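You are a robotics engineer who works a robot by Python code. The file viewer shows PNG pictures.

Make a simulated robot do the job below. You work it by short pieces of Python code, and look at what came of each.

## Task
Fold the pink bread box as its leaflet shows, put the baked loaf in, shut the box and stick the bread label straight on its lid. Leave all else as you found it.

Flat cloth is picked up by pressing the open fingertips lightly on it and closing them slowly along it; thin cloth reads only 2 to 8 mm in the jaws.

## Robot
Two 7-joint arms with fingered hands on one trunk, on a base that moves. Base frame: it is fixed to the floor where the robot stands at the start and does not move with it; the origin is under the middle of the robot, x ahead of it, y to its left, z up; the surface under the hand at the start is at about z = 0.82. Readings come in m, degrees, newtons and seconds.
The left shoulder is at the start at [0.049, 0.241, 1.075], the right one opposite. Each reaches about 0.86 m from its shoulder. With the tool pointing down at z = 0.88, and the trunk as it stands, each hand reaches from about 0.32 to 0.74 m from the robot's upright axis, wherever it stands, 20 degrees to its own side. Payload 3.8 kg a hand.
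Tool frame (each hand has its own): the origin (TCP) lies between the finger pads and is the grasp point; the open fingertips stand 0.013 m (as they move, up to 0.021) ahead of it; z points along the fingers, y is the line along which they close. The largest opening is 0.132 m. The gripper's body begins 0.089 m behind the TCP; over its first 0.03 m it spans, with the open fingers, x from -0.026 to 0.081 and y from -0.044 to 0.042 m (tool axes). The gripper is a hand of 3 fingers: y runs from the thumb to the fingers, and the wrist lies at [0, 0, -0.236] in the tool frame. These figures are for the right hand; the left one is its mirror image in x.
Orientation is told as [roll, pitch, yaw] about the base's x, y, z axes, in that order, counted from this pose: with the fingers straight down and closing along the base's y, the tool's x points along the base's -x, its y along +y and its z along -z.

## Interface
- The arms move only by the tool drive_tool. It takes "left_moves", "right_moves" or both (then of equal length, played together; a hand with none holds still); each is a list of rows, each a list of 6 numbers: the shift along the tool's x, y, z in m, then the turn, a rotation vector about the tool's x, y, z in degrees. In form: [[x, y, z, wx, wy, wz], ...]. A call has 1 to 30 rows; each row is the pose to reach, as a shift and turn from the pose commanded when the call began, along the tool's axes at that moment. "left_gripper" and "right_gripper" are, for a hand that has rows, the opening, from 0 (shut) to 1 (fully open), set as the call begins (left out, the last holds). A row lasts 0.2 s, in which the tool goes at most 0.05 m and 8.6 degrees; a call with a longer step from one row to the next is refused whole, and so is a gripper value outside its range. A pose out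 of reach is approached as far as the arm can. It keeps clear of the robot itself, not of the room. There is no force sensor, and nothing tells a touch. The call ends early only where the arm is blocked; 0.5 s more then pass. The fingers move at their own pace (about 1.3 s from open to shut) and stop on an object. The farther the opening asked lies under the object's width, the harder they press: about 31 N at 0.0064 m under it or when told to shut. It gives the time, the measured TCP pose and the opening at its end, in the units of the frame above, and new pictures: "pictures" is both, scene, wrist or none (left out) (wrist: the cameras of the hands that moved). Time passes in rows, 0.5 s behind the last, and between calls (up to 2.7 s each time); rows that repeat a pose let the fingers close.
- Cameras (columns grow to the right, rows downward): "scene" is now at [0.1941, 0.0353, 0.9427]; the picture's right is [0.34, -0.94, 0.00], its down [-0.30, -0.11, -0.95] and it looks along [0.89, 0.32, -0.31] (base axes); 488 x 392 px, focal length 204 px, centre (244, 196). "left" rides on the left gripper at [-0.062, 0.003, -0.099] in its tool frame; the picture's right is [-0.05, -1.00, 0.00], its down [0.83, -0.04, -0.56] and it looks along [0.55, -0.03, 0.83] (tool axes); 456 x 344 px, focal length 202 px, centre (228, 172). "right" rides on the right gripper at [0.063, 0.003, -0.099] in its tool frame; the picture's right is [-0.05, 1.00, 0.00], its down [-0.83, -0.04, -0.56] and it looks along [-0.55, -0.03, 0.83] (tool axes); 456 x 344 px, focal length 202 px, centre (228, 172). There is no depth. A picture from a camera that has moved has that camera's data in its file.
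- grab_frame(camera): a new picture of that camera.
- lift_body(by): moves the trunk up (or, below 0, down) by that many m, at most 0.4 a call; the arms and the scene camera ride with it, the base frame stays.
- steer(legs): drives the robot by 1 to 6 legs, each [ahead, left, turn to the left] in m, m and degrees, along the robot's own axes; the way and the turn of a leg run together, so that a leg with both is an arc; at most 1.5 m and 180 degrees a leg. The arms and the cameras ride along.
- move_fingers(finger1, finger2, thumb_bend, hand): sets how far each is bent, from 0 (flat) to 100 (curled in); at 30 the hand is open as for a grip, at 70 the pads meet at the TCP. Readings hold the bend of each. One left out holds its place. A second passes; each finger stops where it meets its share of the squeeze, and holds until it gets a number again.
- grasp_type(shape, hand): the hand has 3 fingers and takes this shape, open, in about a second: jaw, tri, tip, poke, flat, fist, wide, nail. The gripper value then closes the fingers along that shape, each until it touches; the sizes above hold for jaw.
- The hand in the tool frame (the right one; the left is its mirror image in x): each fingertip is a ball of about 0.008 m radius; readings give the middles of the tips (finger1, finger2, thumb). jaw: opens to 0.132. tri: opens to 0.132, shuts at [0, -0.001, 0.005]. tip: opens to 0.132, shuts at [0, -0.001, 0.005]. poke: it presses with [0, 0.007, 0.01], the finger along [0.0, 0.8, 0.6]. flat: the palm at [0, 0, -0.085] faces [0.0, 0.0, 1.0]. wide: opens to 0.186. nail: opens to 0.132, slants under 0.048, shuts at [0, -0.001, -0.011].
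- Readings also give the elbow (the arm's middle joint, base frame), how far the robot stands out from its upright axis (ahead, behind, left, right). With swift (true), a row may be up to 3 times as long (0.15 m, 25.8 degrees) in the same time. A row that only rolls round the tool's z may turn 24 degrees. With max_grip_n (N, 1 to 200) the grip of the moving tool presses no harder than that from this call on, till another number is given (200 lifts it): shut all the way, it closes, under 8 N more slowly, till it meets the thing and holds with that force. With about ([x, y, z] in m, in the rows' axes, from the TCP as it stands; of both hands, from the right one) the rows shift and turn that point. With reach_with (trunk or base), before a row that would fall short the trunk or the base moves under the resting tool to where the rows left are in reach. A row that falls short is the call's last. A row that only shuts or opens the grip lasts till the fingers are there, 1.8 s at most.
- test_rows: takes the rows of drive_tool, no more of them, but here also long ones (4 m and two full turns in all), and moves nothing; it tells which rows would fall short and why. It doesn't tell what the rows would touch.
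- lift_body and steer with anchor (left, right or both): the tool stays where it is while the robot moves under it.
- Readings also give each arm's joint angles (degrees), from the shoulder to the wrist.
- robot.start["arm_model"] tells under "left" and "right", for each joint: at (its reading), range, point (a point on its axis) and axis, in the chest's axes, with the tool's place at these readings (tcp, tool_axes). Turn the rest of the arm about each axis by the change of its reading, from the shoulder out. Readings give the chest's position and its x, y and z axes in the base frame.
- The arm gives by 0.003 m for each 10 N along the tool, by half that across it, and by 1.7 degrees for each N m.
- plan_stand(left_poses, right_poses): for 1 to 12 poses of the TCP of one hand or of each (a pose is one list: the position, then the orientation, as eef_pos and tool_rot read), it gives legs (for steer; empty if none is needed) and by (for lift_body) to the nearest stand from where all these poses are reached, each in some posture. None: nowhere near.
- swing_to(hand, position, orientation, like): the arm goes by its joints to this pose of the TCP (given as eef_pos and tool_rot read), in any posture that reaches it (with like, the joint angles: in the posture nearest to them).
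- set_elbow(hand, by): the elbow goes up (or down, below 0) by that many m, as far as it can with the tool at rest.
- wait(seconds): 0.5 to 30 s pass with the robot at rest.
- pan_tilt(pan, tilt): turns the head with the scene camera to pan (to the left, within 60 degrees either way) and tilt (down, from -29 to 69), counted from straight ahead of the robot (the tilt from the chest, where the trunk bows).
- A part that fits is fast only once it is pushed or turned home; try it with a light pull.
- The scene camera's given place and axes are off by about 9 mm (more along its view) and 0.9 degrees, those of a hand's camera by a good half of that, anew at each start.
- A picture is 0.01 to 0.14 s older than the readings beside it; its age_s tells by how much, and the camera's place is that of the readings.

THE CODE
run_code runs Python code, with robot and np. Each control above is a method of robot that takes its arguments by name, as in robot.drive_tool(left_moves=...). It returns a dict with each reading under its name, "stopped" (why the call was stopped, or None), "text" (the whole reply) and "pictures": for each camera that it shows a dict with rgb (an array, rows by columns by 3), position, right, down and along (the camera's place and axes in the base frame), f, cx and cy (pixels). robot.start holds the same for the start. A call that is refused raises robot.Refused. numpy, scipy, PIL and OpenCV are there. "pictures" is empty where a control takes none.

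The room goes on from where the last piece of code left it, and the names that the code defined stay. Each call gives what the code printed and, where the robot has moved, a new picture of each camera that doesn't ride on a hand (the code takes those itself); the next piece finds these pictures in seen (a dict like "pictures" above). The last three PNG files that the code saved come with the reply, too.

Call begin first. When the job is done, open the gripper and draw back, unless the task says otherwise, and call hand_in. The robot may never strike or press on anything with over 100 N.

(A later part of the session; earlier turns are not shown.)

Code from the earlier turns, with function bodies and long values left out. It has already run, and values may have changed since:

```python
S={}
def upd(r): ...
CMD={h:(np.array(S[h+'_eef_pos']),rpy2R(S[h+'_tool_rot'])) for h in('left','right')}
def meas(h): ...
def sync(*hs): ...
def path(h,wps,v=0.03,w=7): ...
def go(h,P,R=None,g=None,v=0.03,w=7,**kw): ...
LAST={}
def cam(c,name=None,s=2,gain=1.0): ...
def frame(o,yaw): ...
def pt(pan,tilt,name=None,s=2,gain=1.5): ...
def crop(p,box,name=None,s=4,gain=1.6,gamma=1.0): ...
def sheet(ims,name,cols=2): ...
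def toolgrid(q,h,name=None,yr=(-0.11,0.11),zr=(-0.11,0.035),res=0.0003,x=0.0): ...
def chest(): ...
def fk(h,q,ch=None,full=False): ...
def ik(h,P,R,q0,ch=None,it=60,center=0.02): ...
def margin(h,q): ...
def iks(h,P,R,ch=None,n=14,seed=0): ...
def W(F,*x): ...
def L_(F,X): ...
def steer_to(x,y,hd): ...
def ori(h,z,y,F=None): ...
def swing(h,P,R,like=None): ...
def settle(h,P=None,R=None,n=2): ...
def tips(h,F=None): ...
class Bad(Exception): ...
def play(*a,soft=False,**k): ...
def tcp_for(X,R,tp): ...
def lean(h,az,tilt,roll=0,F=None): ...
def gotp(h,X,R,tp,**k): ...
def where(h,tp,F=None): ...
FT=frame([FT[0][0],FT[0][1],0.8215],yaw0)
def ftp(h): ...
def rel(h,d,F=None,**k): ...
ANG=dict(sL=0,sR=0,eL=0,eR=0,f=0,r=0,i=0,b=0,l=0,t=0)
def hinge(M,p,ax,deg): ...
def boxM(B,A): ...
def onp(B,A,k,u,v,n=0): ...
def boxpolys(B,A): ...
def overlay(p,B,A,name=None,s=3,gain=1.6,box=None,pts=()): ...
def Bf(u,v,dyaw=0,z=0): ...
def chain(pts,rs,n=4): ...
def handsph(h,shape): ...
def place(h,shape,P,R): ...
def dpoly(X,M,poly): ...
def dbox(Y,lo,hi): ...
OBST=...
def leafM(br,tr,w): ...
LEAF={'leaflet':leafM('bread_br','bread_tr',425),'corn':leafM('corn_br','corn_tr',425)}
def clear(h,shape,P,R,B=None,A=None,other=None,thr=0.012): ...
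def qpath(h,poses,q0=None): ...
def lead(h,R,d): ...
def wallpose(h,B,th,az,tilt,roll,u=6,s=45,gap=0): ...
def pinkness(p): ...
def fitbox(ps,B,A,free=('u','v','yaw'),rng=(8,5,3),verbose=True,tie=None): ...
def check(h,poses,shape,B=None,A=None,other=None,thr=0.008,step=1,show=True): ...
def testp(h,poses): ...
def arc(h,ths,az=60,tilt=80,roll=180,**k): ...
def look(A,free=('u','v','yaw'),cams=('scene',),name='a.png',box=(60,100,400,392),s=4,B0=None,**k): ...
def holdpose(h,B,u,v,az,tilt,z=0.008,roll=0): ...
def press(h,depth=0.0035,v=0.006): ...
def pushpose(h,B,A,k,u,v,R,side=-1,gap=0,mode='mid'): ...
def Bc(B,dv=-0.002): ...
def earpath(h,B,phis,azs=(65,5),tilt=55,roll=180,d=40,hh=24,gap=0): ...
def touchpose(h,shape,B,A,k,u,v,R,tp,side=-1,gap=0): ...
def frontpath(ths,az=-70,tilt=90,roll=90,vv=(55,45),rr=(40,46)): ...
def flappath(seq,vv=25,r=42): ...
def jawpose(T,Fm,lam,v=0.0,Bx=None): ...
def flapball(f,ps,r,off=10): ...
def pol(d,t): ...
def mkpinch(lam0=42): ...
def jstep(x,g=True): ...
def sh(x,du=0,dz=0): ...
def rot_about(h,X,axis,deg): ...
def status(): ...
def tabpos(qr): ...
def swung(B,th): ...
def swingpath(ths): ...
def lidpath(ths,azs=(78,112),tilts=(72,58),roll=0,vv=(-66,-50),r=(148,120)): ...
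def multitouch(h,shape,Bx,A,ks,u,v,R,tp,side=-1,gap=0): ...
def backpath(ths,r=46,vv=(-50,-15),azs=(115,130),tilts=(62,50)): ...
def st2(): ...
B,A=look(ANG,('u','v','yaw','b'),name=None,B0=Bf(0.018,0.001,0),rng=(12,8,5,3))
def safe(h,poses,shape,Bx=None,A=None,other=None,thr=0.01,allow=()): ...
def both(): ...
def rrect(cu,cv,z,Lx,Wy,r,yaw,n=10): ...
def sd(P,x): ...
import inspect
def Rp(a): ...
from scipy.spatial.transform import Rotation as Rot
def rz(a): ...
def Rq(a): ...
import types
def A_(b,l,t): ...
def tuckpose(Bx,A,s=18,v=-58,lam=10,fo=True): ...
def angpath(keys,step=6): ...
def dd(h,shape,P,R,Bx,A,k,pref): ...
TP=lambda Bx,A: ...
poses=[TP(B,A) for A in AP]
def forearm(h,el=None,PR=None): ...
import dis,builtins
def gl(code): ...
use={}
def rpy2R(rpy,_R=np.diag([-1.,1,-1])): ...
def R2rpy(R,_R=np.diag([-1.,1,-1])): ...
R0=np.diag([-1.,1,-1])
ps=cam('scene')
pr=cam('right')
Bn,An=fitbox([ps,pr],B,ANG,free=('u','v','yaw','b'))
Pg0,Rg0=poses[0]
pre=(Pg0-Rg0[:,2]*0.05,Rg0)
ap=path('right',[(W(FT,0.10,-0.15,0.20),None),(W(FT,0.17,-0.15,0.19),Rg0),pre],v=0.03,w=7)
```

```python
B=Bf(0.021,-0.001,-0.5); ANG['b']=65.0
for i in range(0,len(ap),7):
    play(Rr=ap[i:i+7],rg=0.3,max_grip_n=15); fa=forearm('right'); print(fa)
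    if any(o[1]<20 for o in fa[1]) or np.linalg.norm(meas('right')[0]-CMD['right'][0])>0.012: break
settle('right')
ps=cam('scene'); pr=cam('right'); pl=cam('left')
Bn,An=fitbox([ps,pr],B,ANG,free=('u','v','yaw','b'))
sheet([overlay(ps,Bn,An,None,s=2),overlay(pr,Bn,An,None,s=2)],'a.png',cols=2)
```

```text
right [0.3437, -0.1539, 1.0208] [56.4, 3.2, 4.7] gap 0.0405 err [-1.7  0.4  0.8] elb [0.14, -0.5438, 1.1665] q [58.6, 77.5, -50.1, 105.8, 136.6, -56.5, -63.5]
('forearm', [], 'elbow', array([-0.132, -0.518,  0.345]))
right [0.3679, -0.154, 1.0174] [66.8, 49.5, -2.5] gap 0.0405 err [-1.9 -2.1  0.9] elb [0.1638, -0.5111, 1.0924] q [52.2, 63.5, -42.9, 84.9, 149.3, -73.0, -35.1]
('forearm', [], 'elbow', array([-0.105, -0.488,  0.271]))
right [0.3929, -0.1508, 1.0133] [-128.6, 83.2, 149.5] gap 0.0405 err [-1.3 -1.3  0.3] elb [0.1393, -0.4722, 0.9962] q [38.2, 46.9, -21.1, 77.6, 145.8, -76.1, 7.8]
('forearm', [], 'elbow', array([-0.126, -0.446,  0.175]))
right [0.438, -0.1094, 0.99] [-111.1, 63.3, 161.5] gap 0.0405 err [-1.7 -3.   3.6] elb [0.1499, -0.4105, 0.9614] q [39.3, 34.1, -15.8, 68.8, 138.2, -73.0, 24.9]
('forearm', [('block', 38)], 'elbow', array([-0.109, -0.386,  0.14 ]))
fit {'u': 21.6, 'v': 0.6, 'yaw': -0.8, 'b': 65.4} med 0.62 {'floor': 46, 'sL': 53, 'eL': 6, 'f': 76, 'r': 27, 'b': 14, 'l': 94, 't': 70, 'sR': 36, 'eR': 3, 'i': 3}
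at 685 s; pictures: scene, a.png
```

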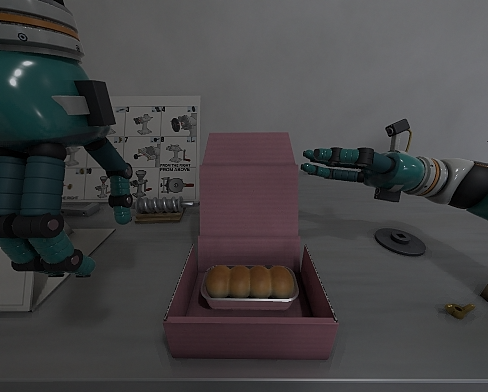

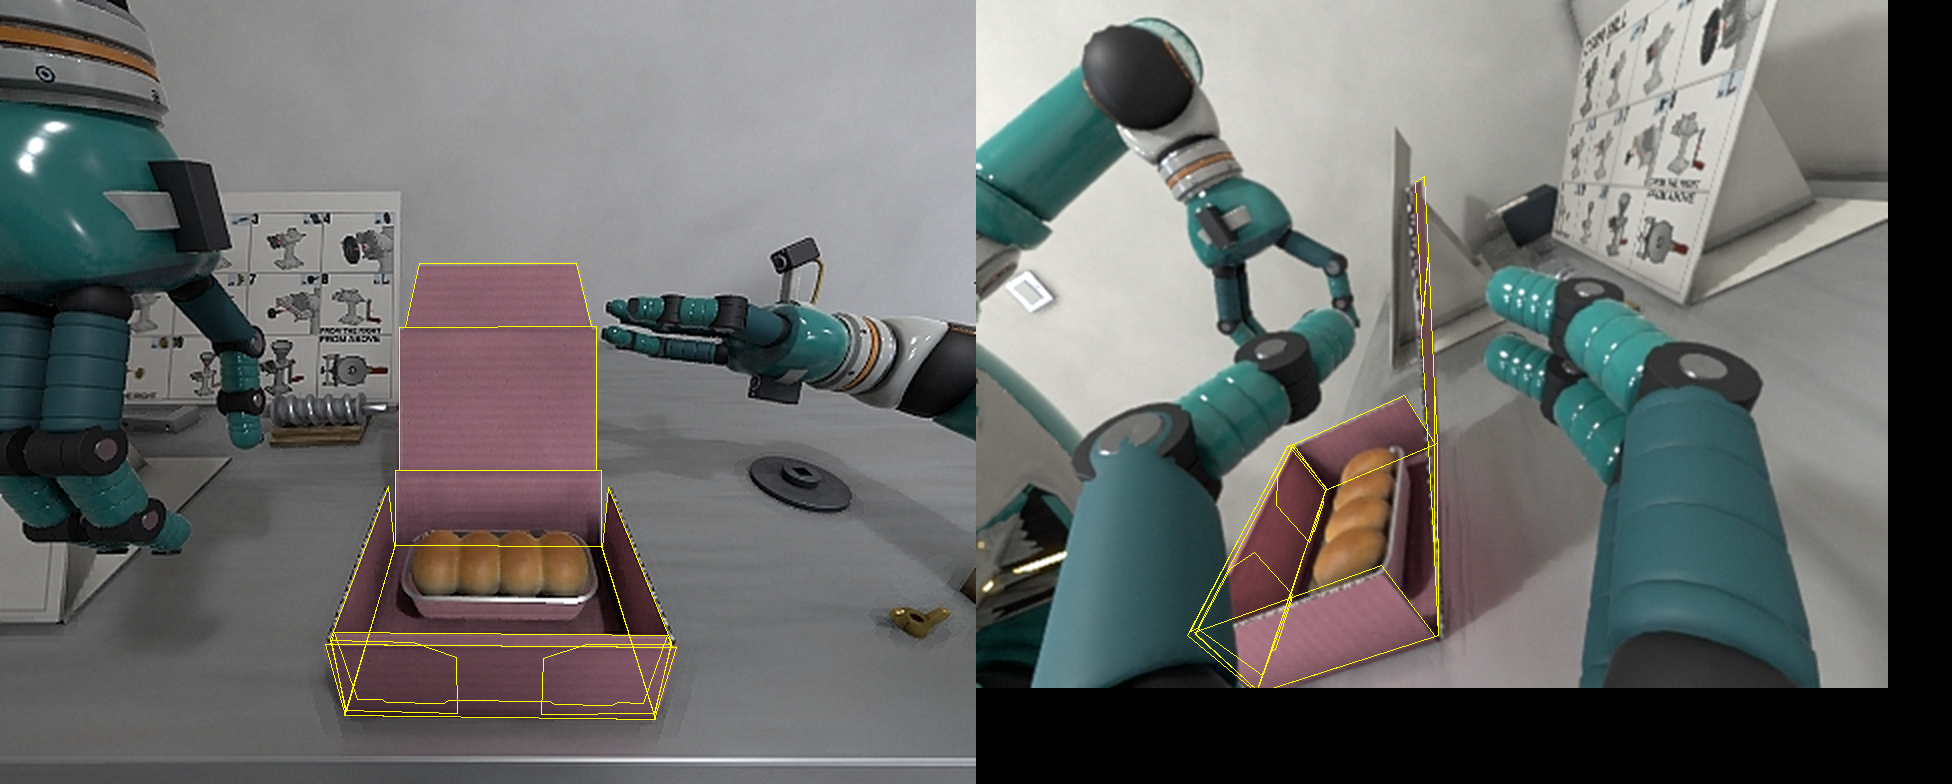

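```python
upd(robot.grasp_type(shape='flat',hand='left')); sync('left')
RL=lean('left',-80,42)
PLw=W(FT,0.075,0.145,0.105)
lp=path('left',[(W(FT,0.07,0.15,0.125),RL),(PLw,RL)],v=0.02)
check('left',lp,'flat',B,ANG,thr=0.03); safe('left',lp,'flat',B,ANG,thr=0.015)
play(L=lp); print(forearm('left'))
B=Bf(0.0213,-0.001,-0.6); ANG['b']=65.2
keys=[(65.2,0,0),(79,28,30),(79,60,98),(79,80,98)]
AP=[A_(*keys[0])]+angpath(keys,5)
TPS=[TP(B,A) for A in AP]
go('right',*TPS[0],v=0.012); settle('right')
print((np.linalg.inv(boxM(B,ANG)['t'])@np.c_[tips('right'),np.ones(3)].T).T[:,:3]*1000)
ps=cam('scene'); pr=cam('right'); pl=cam('left')
sheet([overlay(ps,B,ANG,None,s=2),overlay(pr,B,ANG,None,s=2),overlay(pl,B,ANG,None,s=2)],'a.png',cols=2)
```

```text
left n 18 ik err 0.0000 ang 0.0 margin 22 end q [ 39.  68. -33. 120.  95. -59. -33.]
left [0.2825, 0.1364, 0.9287] [42.0, -0.1, -164.2] gap 0.0 err [1.  0.5 2.2] elb [0.06, 0.4771, 1.2559] q [96.0, 82.5, -106.7, 122.5, 124.6, -24.5, -51.0]
('forearm', [], 'elbow', array([-0.112,  0.506,  0.434]))
right [0.4421, -0.0543, 0.9927] [-110.7, 63.9, 162.0] gap 0.0405 err [ 1.1  3.7 -1.3] elb [0.1613, -0.3857, 0.9545] q [42.2, 29.8, -18.0, 70.4, 134.6, -67.6, 26.2]
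[[318.109  -56.9589 -28.2775]
 [293.9341 -52.9775 -28.5042]
 [305.6432 -55.9147  27.909 ]]
at 693 s; pictures: scene, a.png
```

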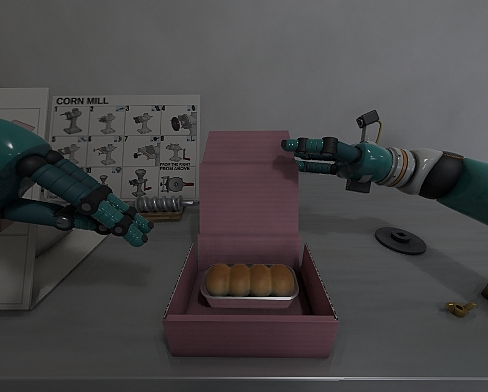

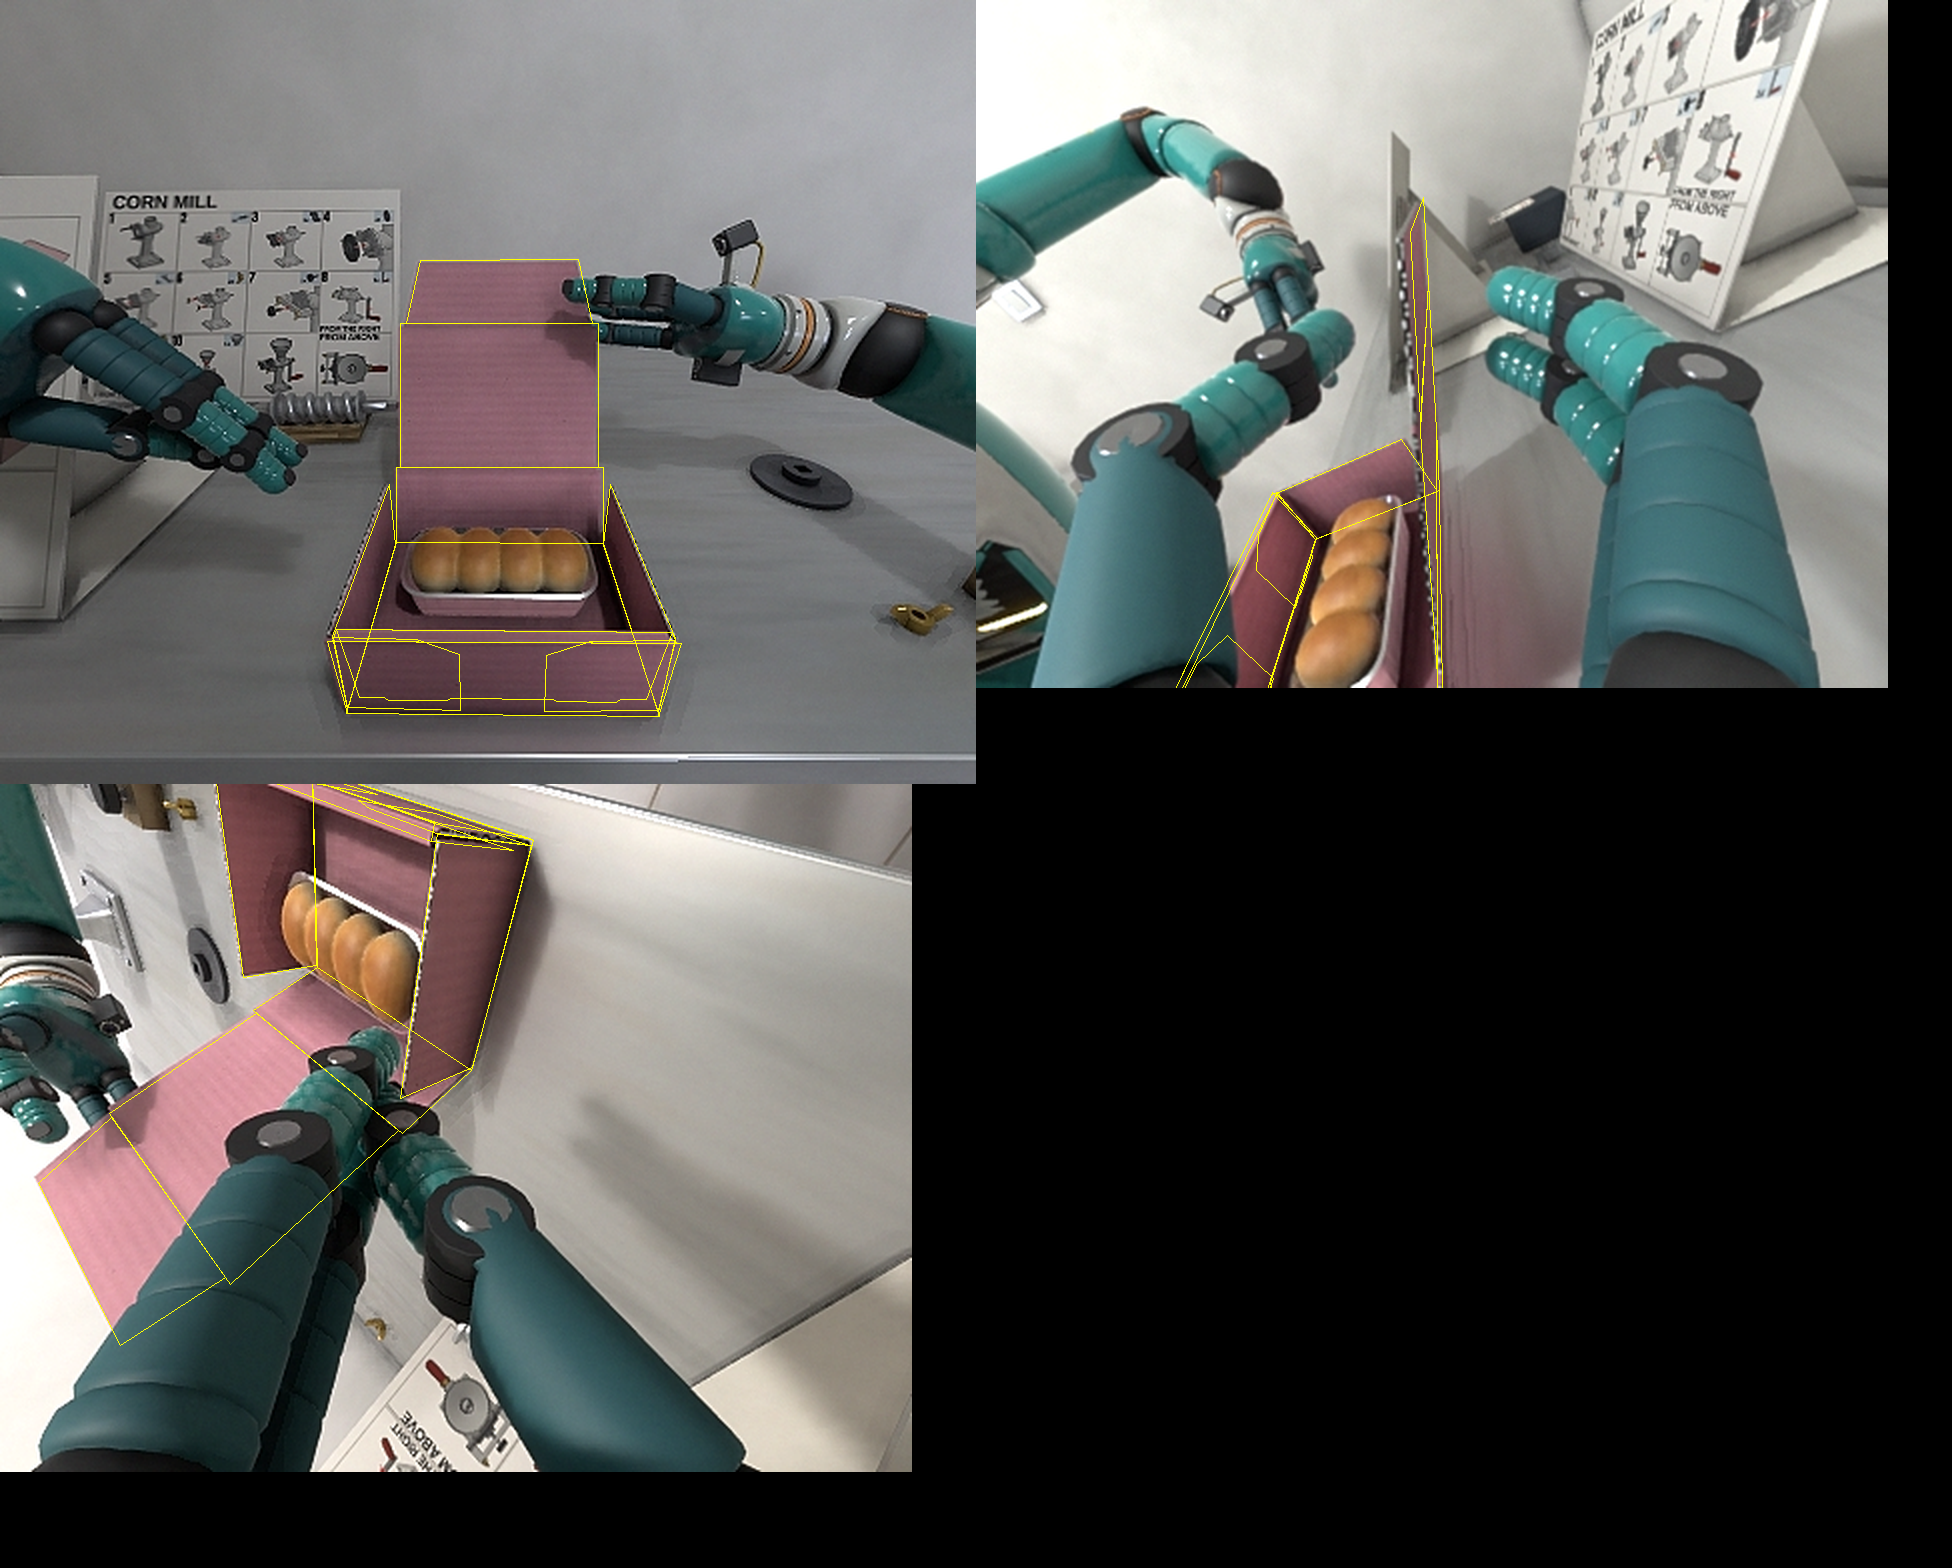

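```python
play(Rr=[TPS[0]]*6,rg=0.0,max_grip_n=15)
print((np.linalg.inv(boxM(B,ANG)['t'])@np.c_[tips('right'),np.ones(3)].T).T[:,:3]*1000)
print(len(AP),[(round(A['b']),round(A['l']),round(A['t'])) for A in AP])
def view(A,free=('u','v','yaw','b','l','t'),cams=('scene','left'),name='a.png',extra=('right',)):
    pp=[cam(c) for c in cams]; Bn,An=fitbox(pp,B,A,free=free)
    pp+=[cam(c) for c in extra]
    sheet([overlay(p,Bn,An,None,s=2) for p in pp],name,cols=2); LAST['ps']=pp
    return Bn,An
k=15
play(Rr=TPS[1:k+1]); print(forearm('right')); print(AP[k])
Bn,An=view(AP[k])
```

```text
right [0.4418, -0.0575, 0.995] [-110.3, 63.5, 162.4] gap 0.0003 err [0.8 0.5 1. ] elb [0.1594, -0.3929, 0.955] q [42.0, 30.4, -17.8, 71.1, 134.7, -67.5, 27.1]
[[317.7998 -57.7908  -7.3634]
 [294.193  -52.8751  -7.4975]
 [306.4667 -56.3038   7.5218]]
40 [(65, 0, 0), (66, 2, 2), (67, 4, 4), (68, 6, 6), (69, 7, 8), (70, 9, 10), (71, 11, 12), (72, 13, 14), (73, 15, 16), (73, 17, 18), (74, 19, 20), (75, 21, 22), (76, 22, 24), (77, 24, 26), (78, 26, 28), (79, 28, 30), (79, 30, 33), (79, 31, 37), (79, 33, 40), (79, 34, 44), (79, 36, 47), (79, 38, 50), (79, 39, 54), (79, 41, 57), (79, 42, 61), (79, 44, 64), (79, 46, 67), (79, 47, 71), (79, 49, 74), (79, 50, 78), (79, 52, 81), (79, 54, 84), (79, 55, 88), (79, 57, 91), (79, 58, 95), (79, 60, 98), (79, 65, 98), (79, 70, 98), (79, 75, 98), (79, 80, 98)]
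right [0.3254, -0.0692, 1.0013] [99.1, 42.3, 18.3] gap 0.0 err [-1.  -1.2  1. ] elb [0.099, -0.3985, 0.9155] q [29.2, 27.1, -8.4, 91.4, 123.9, -77.9, -32.0]
('forearm', [('block', 38)], 'elbow', array([-0.159, -0.369,  0.094]))
{'sL': 91.5, 'sR': 91.5, 'eL': 90, 'eR': 90, 'f': 89, 'r': 90, 'i': 90, 'b': np.float64(79.0), 'l': np.float64(28.0), 't': np.float64(30.0)}
fit {'u': 24.1, 'v': -0.3, 'yaw': -1.2, 'b': 82.0, 'l': 24.9, 't': 31.2} med 0.38 {'floor': 57, 'sL': 34, 'eL': 5, 'f': 71, 'r': 2, 'b': 17, 'l': 68, 't': 42, 'sR': 47, 'eR': 5}
at 699 s; pictures: scene, a.png
```

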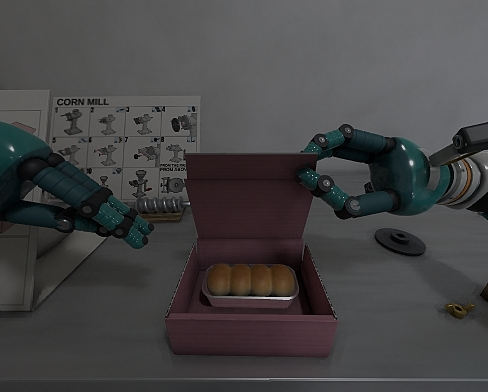

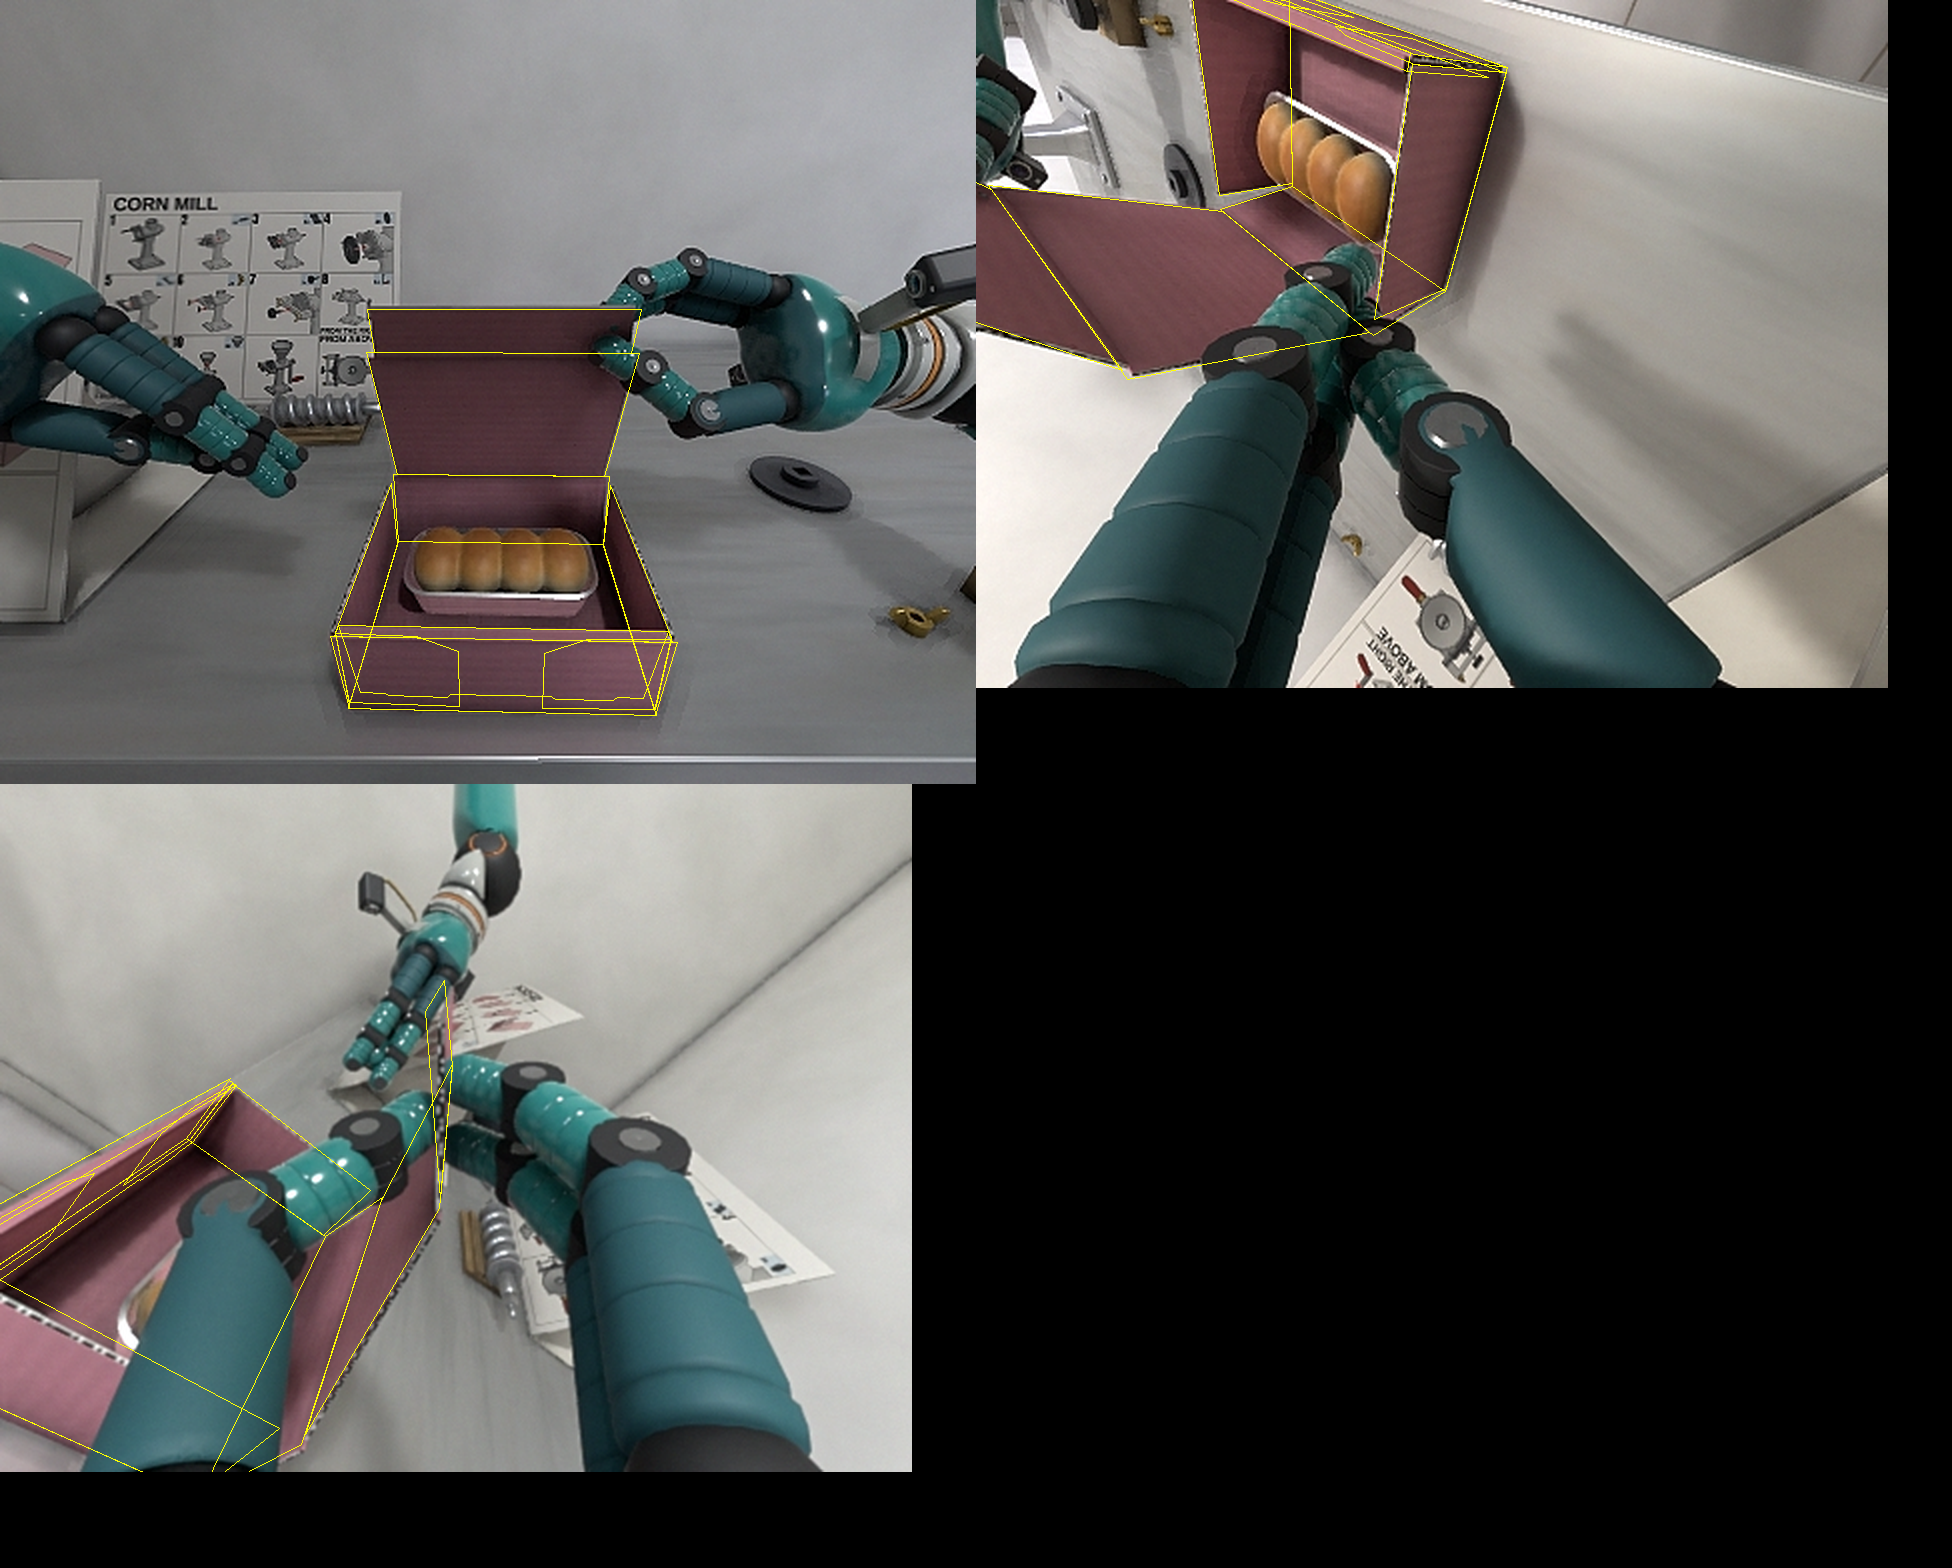

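```python
B=Bn; Bcmd=Bf(0.0238,-0.001,-0.6)
AP=angpath([(82,25,31),(82,55,98)],5)
TPS=[TP(Bcmd,A) for A in AP]
print(testp('right',TPS))
play(Rr=TPS[:10]); print(forearm('right'))
play(Rr=TPS[10:]); print(forearm('right'))
Bn,An=view(AP[-1])
```

```text
every row is in reach
right [0.2924, -0.0716, 0.9767] [88.6, -6.6, 15.0] gap 0.0 err [-1.5 -0.8  2.5] elb [0.0812, -0.3896, 0.9035] q [25.6, 24.0, -4.2, 97.7, 113.2, -85.0, -75.5]
('forearm', [('block', 45)], 'elbow', array([-0.175, -0.359,  0.082]))
right [0.2773, -0.0733, 0.9452] [75.7, -54.0, 22.4] gap 0.0 err [-1.2 -1.2  2.8] elb [0.0516, -0.382, 0.8855] q [20.4, 21.3, -1.7, 104.1, 102.5, -85.9, -120.7]
('forearm', [('block', 48)], 'elbow', array([-0.204, -0.348,  0.064]))
fit {'u': 26.2, 'v': -1.2, 'yaw': -0.8, 'b': 89.7, 'l': 43.3, 't': 101.2} med 0.54 {'floor': 61, 'sL': 35, 'eL': 7, 'f': 72, 'r': 2, 'l': 56, 't': 56, 'sR': 20, 'eR': 5, 'b': 10}
at 704 s; pictures: scene, a.png
```

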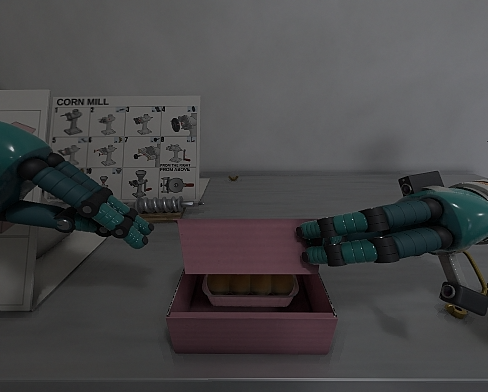

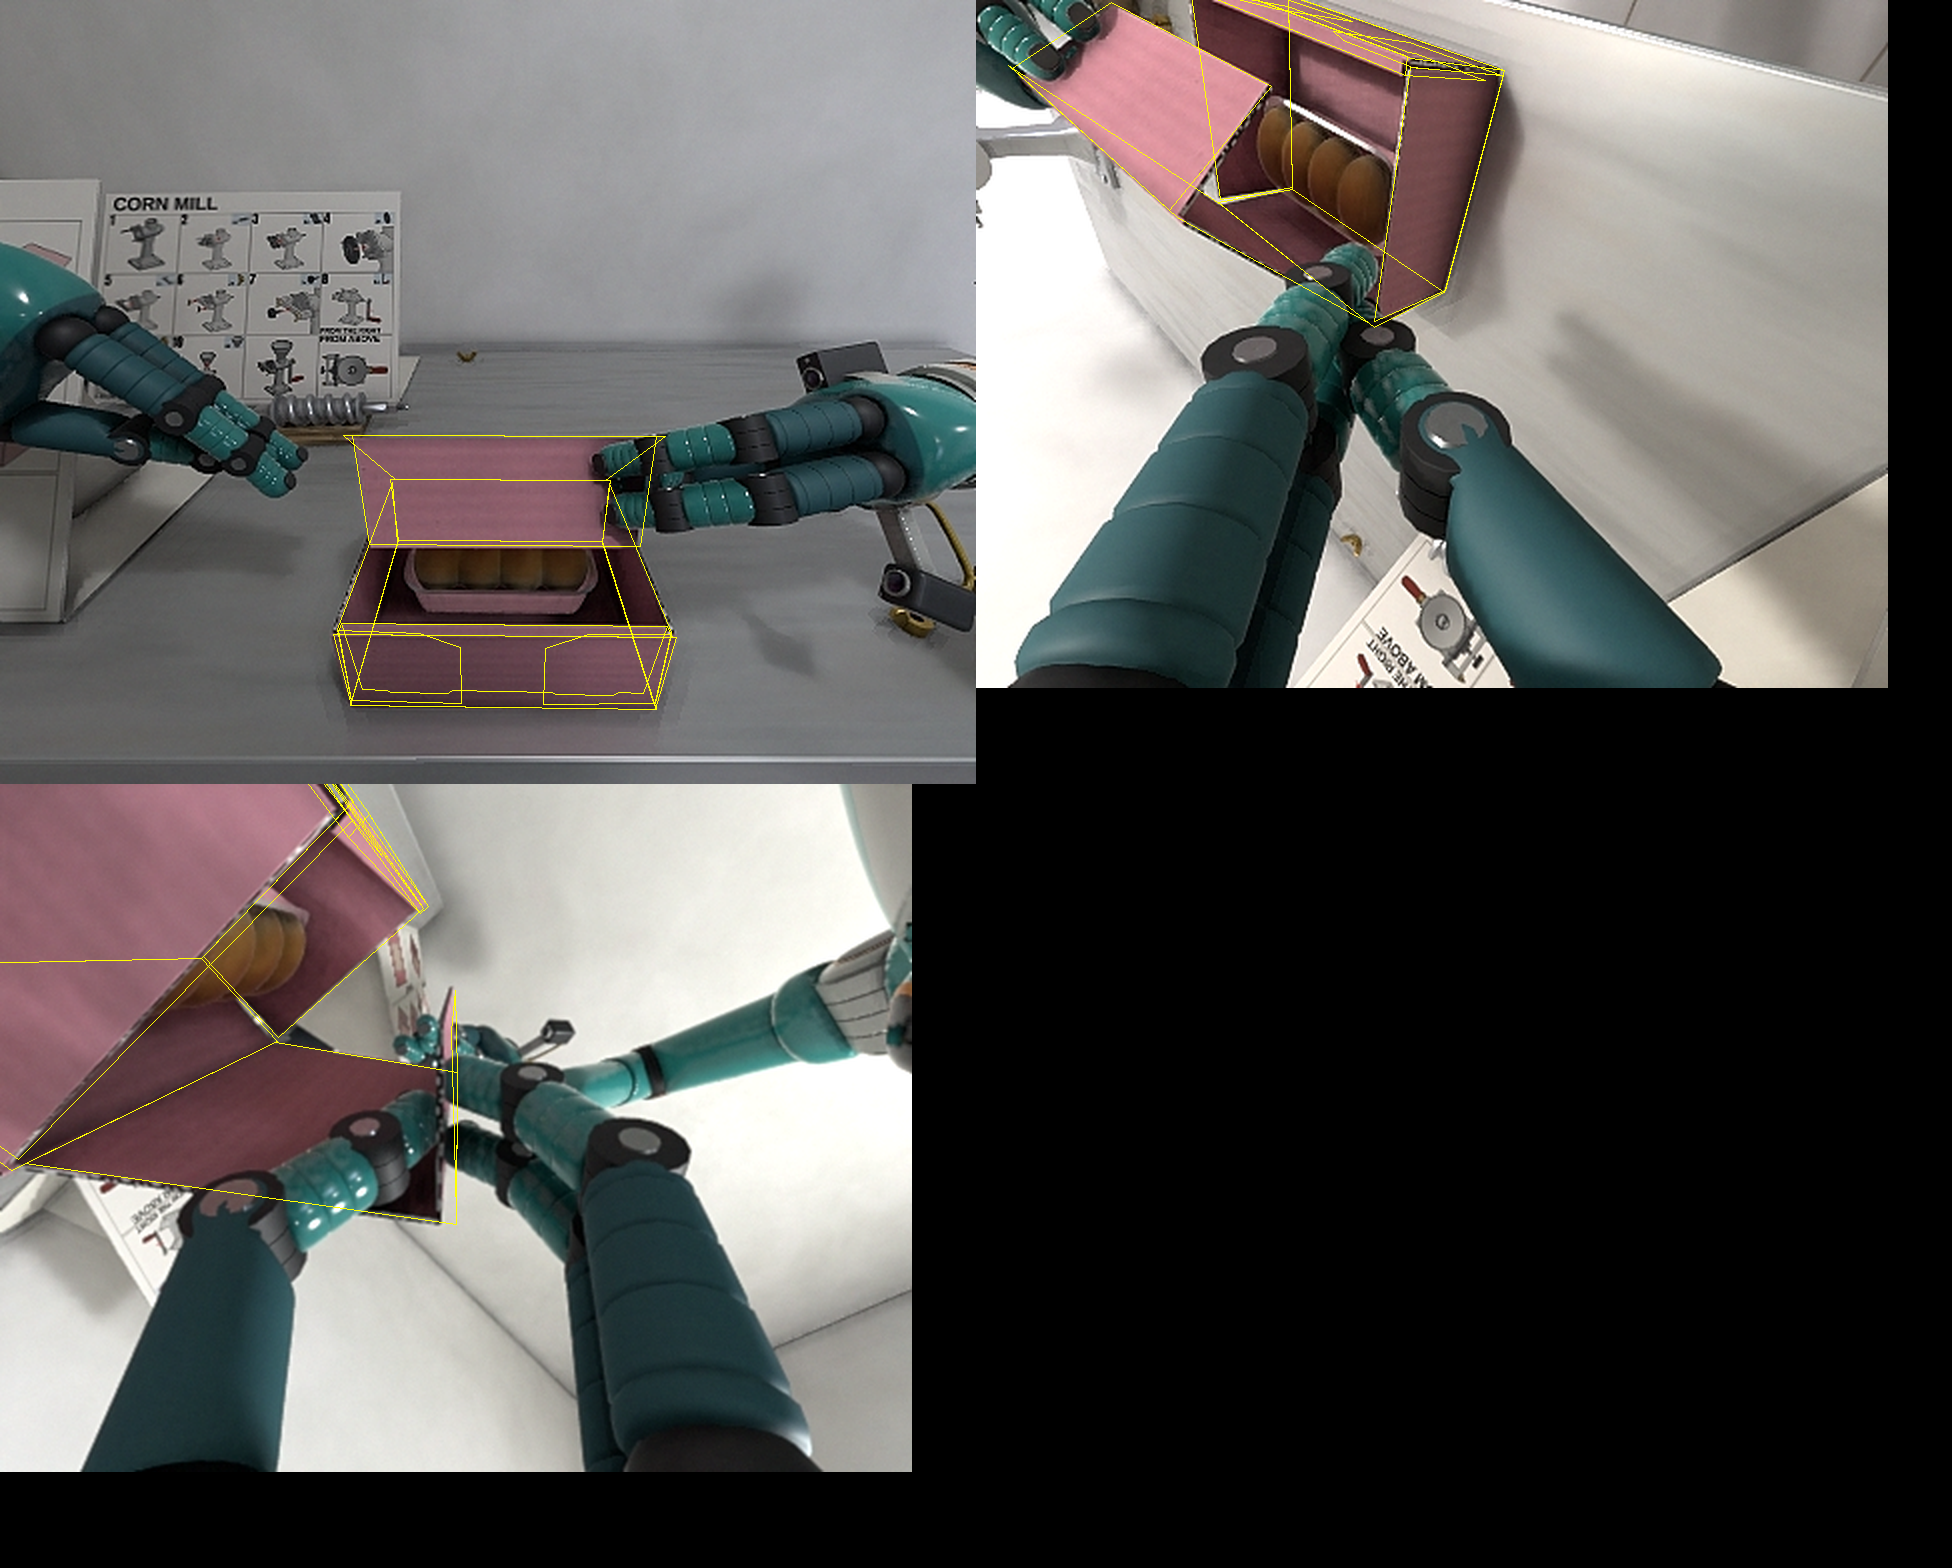

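```python
B=Bn
def tucktip(Bx):
    P,R=meas('right'); a=np.radians(10)
    e1=R@np.array([np.cos(a),0,np.sin(a)]); c=P+R@np.array([0,-0.0005,0.0045])
    return L_(Bx,c+e1*0.030)*1000, np.degrees(np.arctan2(*(Bx[1].T@e1)[[2,0]]))%360
print(tucktip(B))
Bcmd=Bf(0.0262,-0.001,-0.6)
AP=angpath([(82,55,98),(81,70,98)],3)
TPS=[TP(Bcmd,A) for A in AP]
for A,T in zip(AP,TPS): print(L_(B,onp(Bcmd,A,'t',336,0))*1000,clear('right',0.01,*T,None,None,thr=0.03))
play(Rr=TPS); settle('right'); print(forearm('right'))
Bn,An=view(A_(85,64,100))
print(tucktip(Bn), L_(Bn,onp(Bn,An,'t',336,0))*1000)
```

```text
(array([  8.0508, -56.9422,  98.1038]), np.float64(235.27985886988776))
[ 9.488   0.2522 89.0239] []
[ 8.3305  0.2488 83.4398] []
[ 7.4459  0.2461 77.7953] []
[ 6.8367  0.2443 72.1035] []
[ 6.5049  0.2433 66.3781] []
right [0.2696, -0.0734, 0.9185] [65.1, -66.7, 31.9] gap 0.0 err [-0.1 -0.6  0.8] elb [0.0271, -0.3788, 0.8796] q [16.8, 20.0, -1.8, 105.0, 99.4, -85.2, -136.7]
('forearm', [('block', 33)], 'elbow', array([-0.231, -0.344,  0.055]))
fit {'u': 33.8, 'v': -1.9, 'yaw': -0.6, 'b': 89.8, 'l': 59.2, 't': 95.4} med 0.17 {'floor': 70, 'sL': 29, 'eL': 6, 'f': 81, 'r': 2, 'b': 59, 'l': 102, 't': 6, 'sR': 9, 'eR': 7}
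(array([ -0.723 , -56.0029,  66.4627]), np.float64(249.24983927897478)) [-4.2323  0.     72.1641]
at 708 s; pictures: scene, a.png
```

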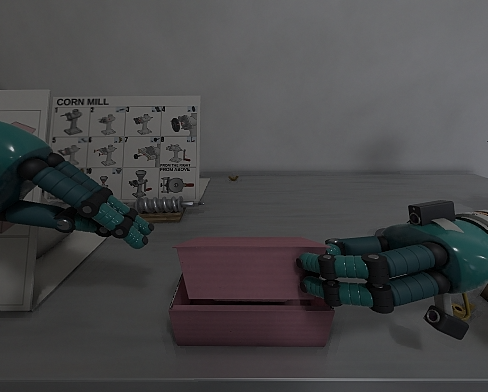

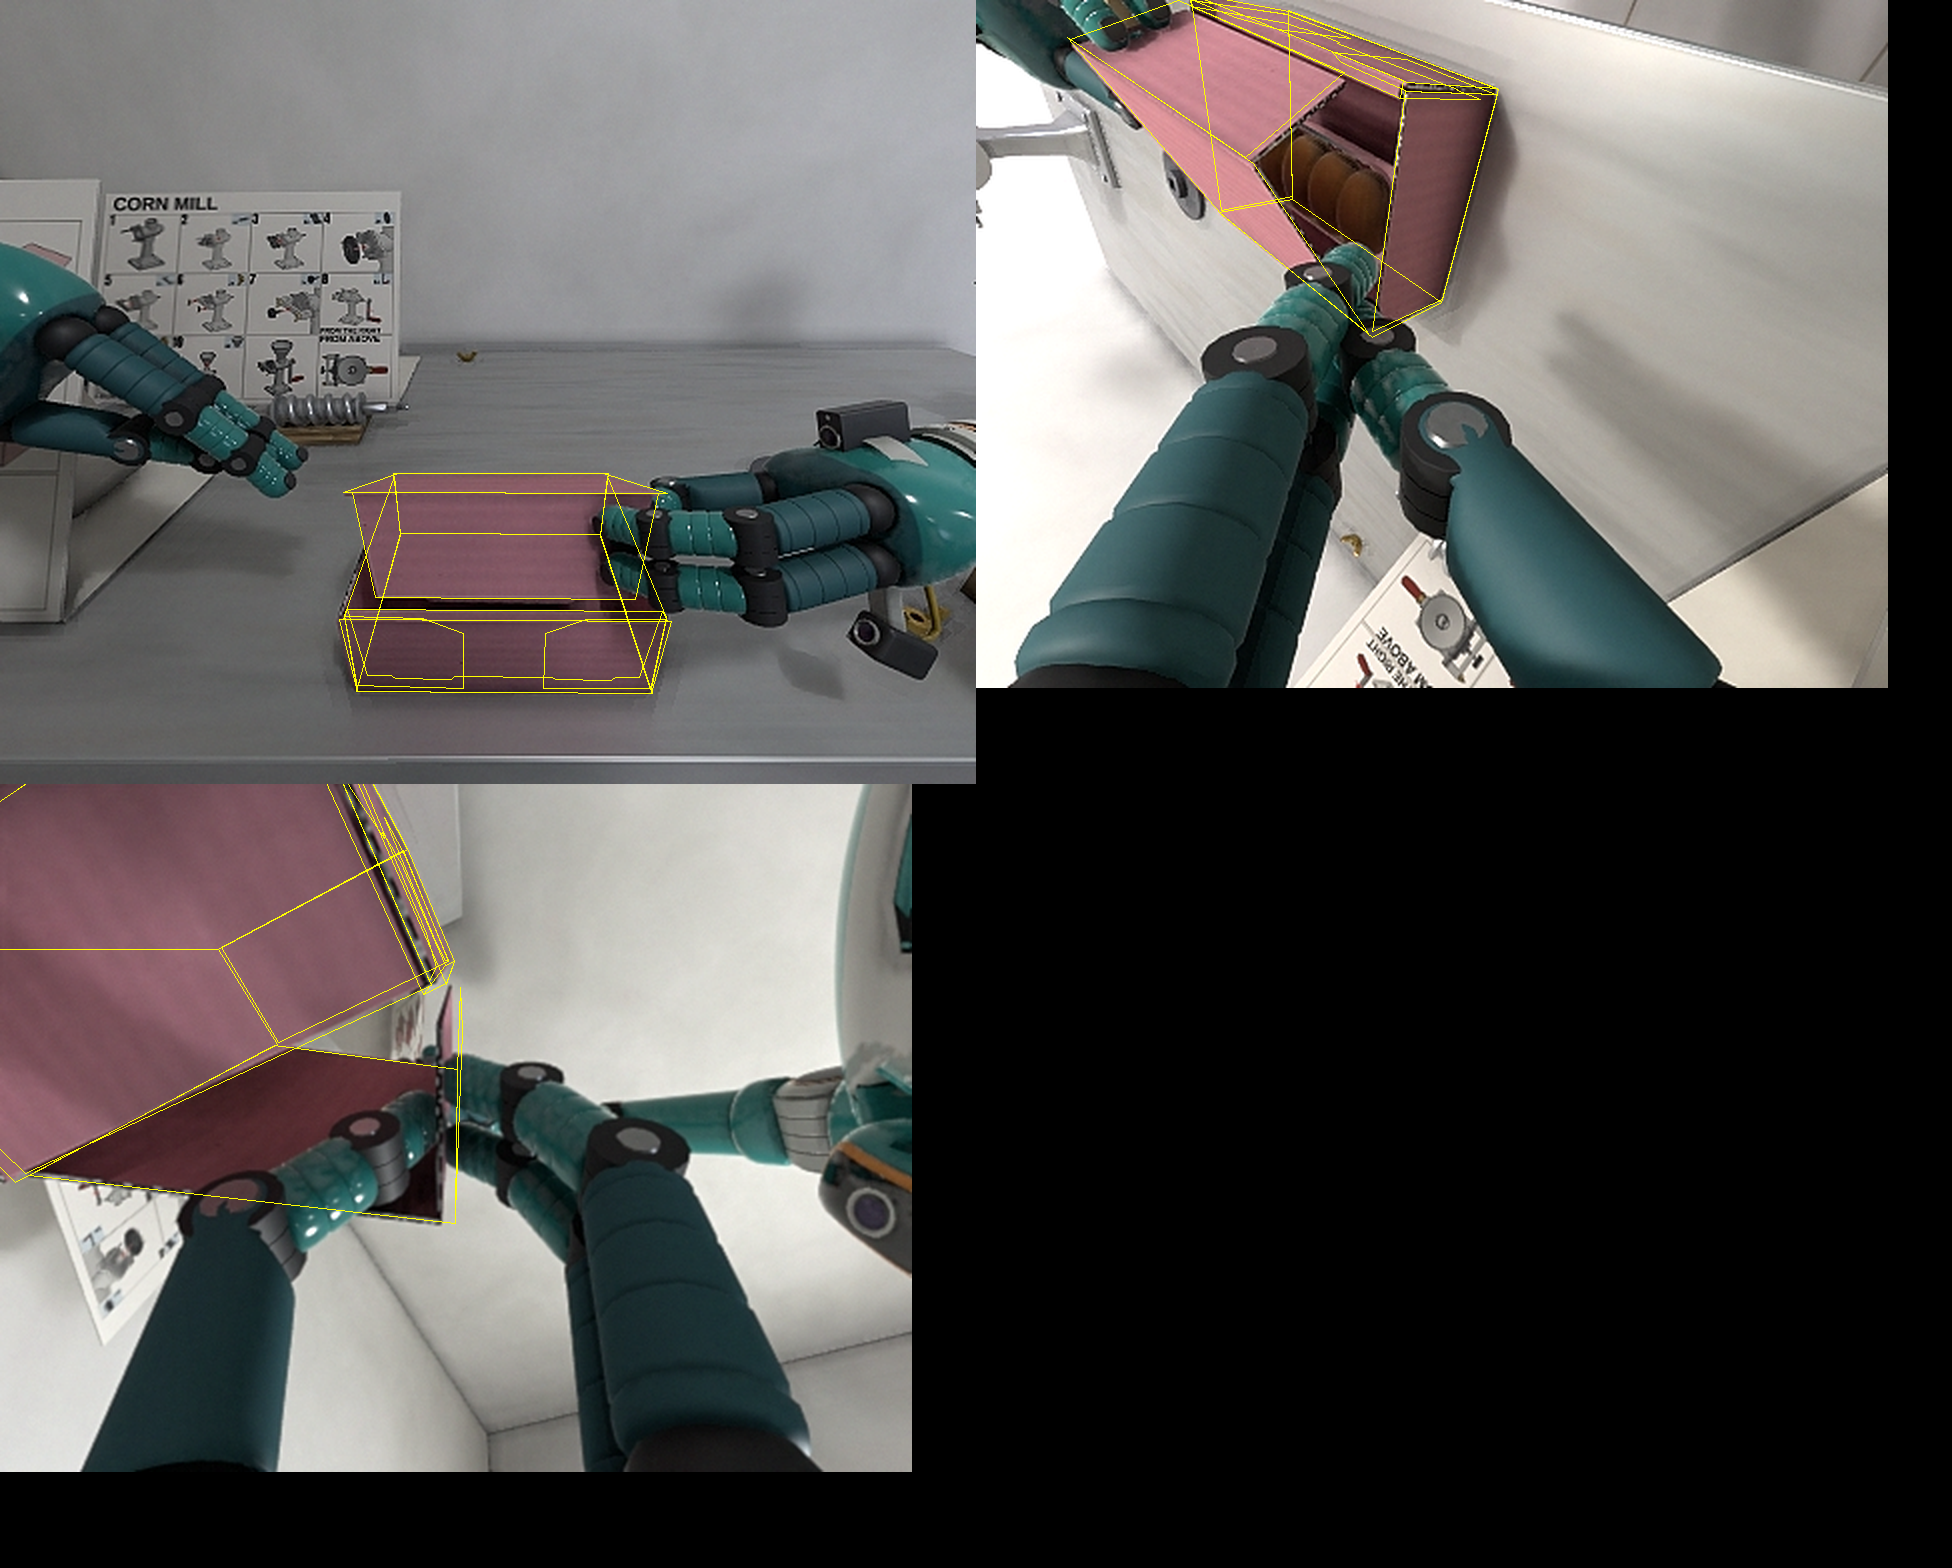

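```python
B=Bn; ps,pl,pr=LAST['ps']
crop(ps,(160,230,260,330),'a.png',s=10,gain=2.2)
crop(pl,(120,15,270,115),'b.png',s=8,gain=1.2)
crop(pr,(170,50,270,230),'c.png',s=6,gain=1.4)
```

```text
at 708 s; pictures: a.png, b.png, c.png
```

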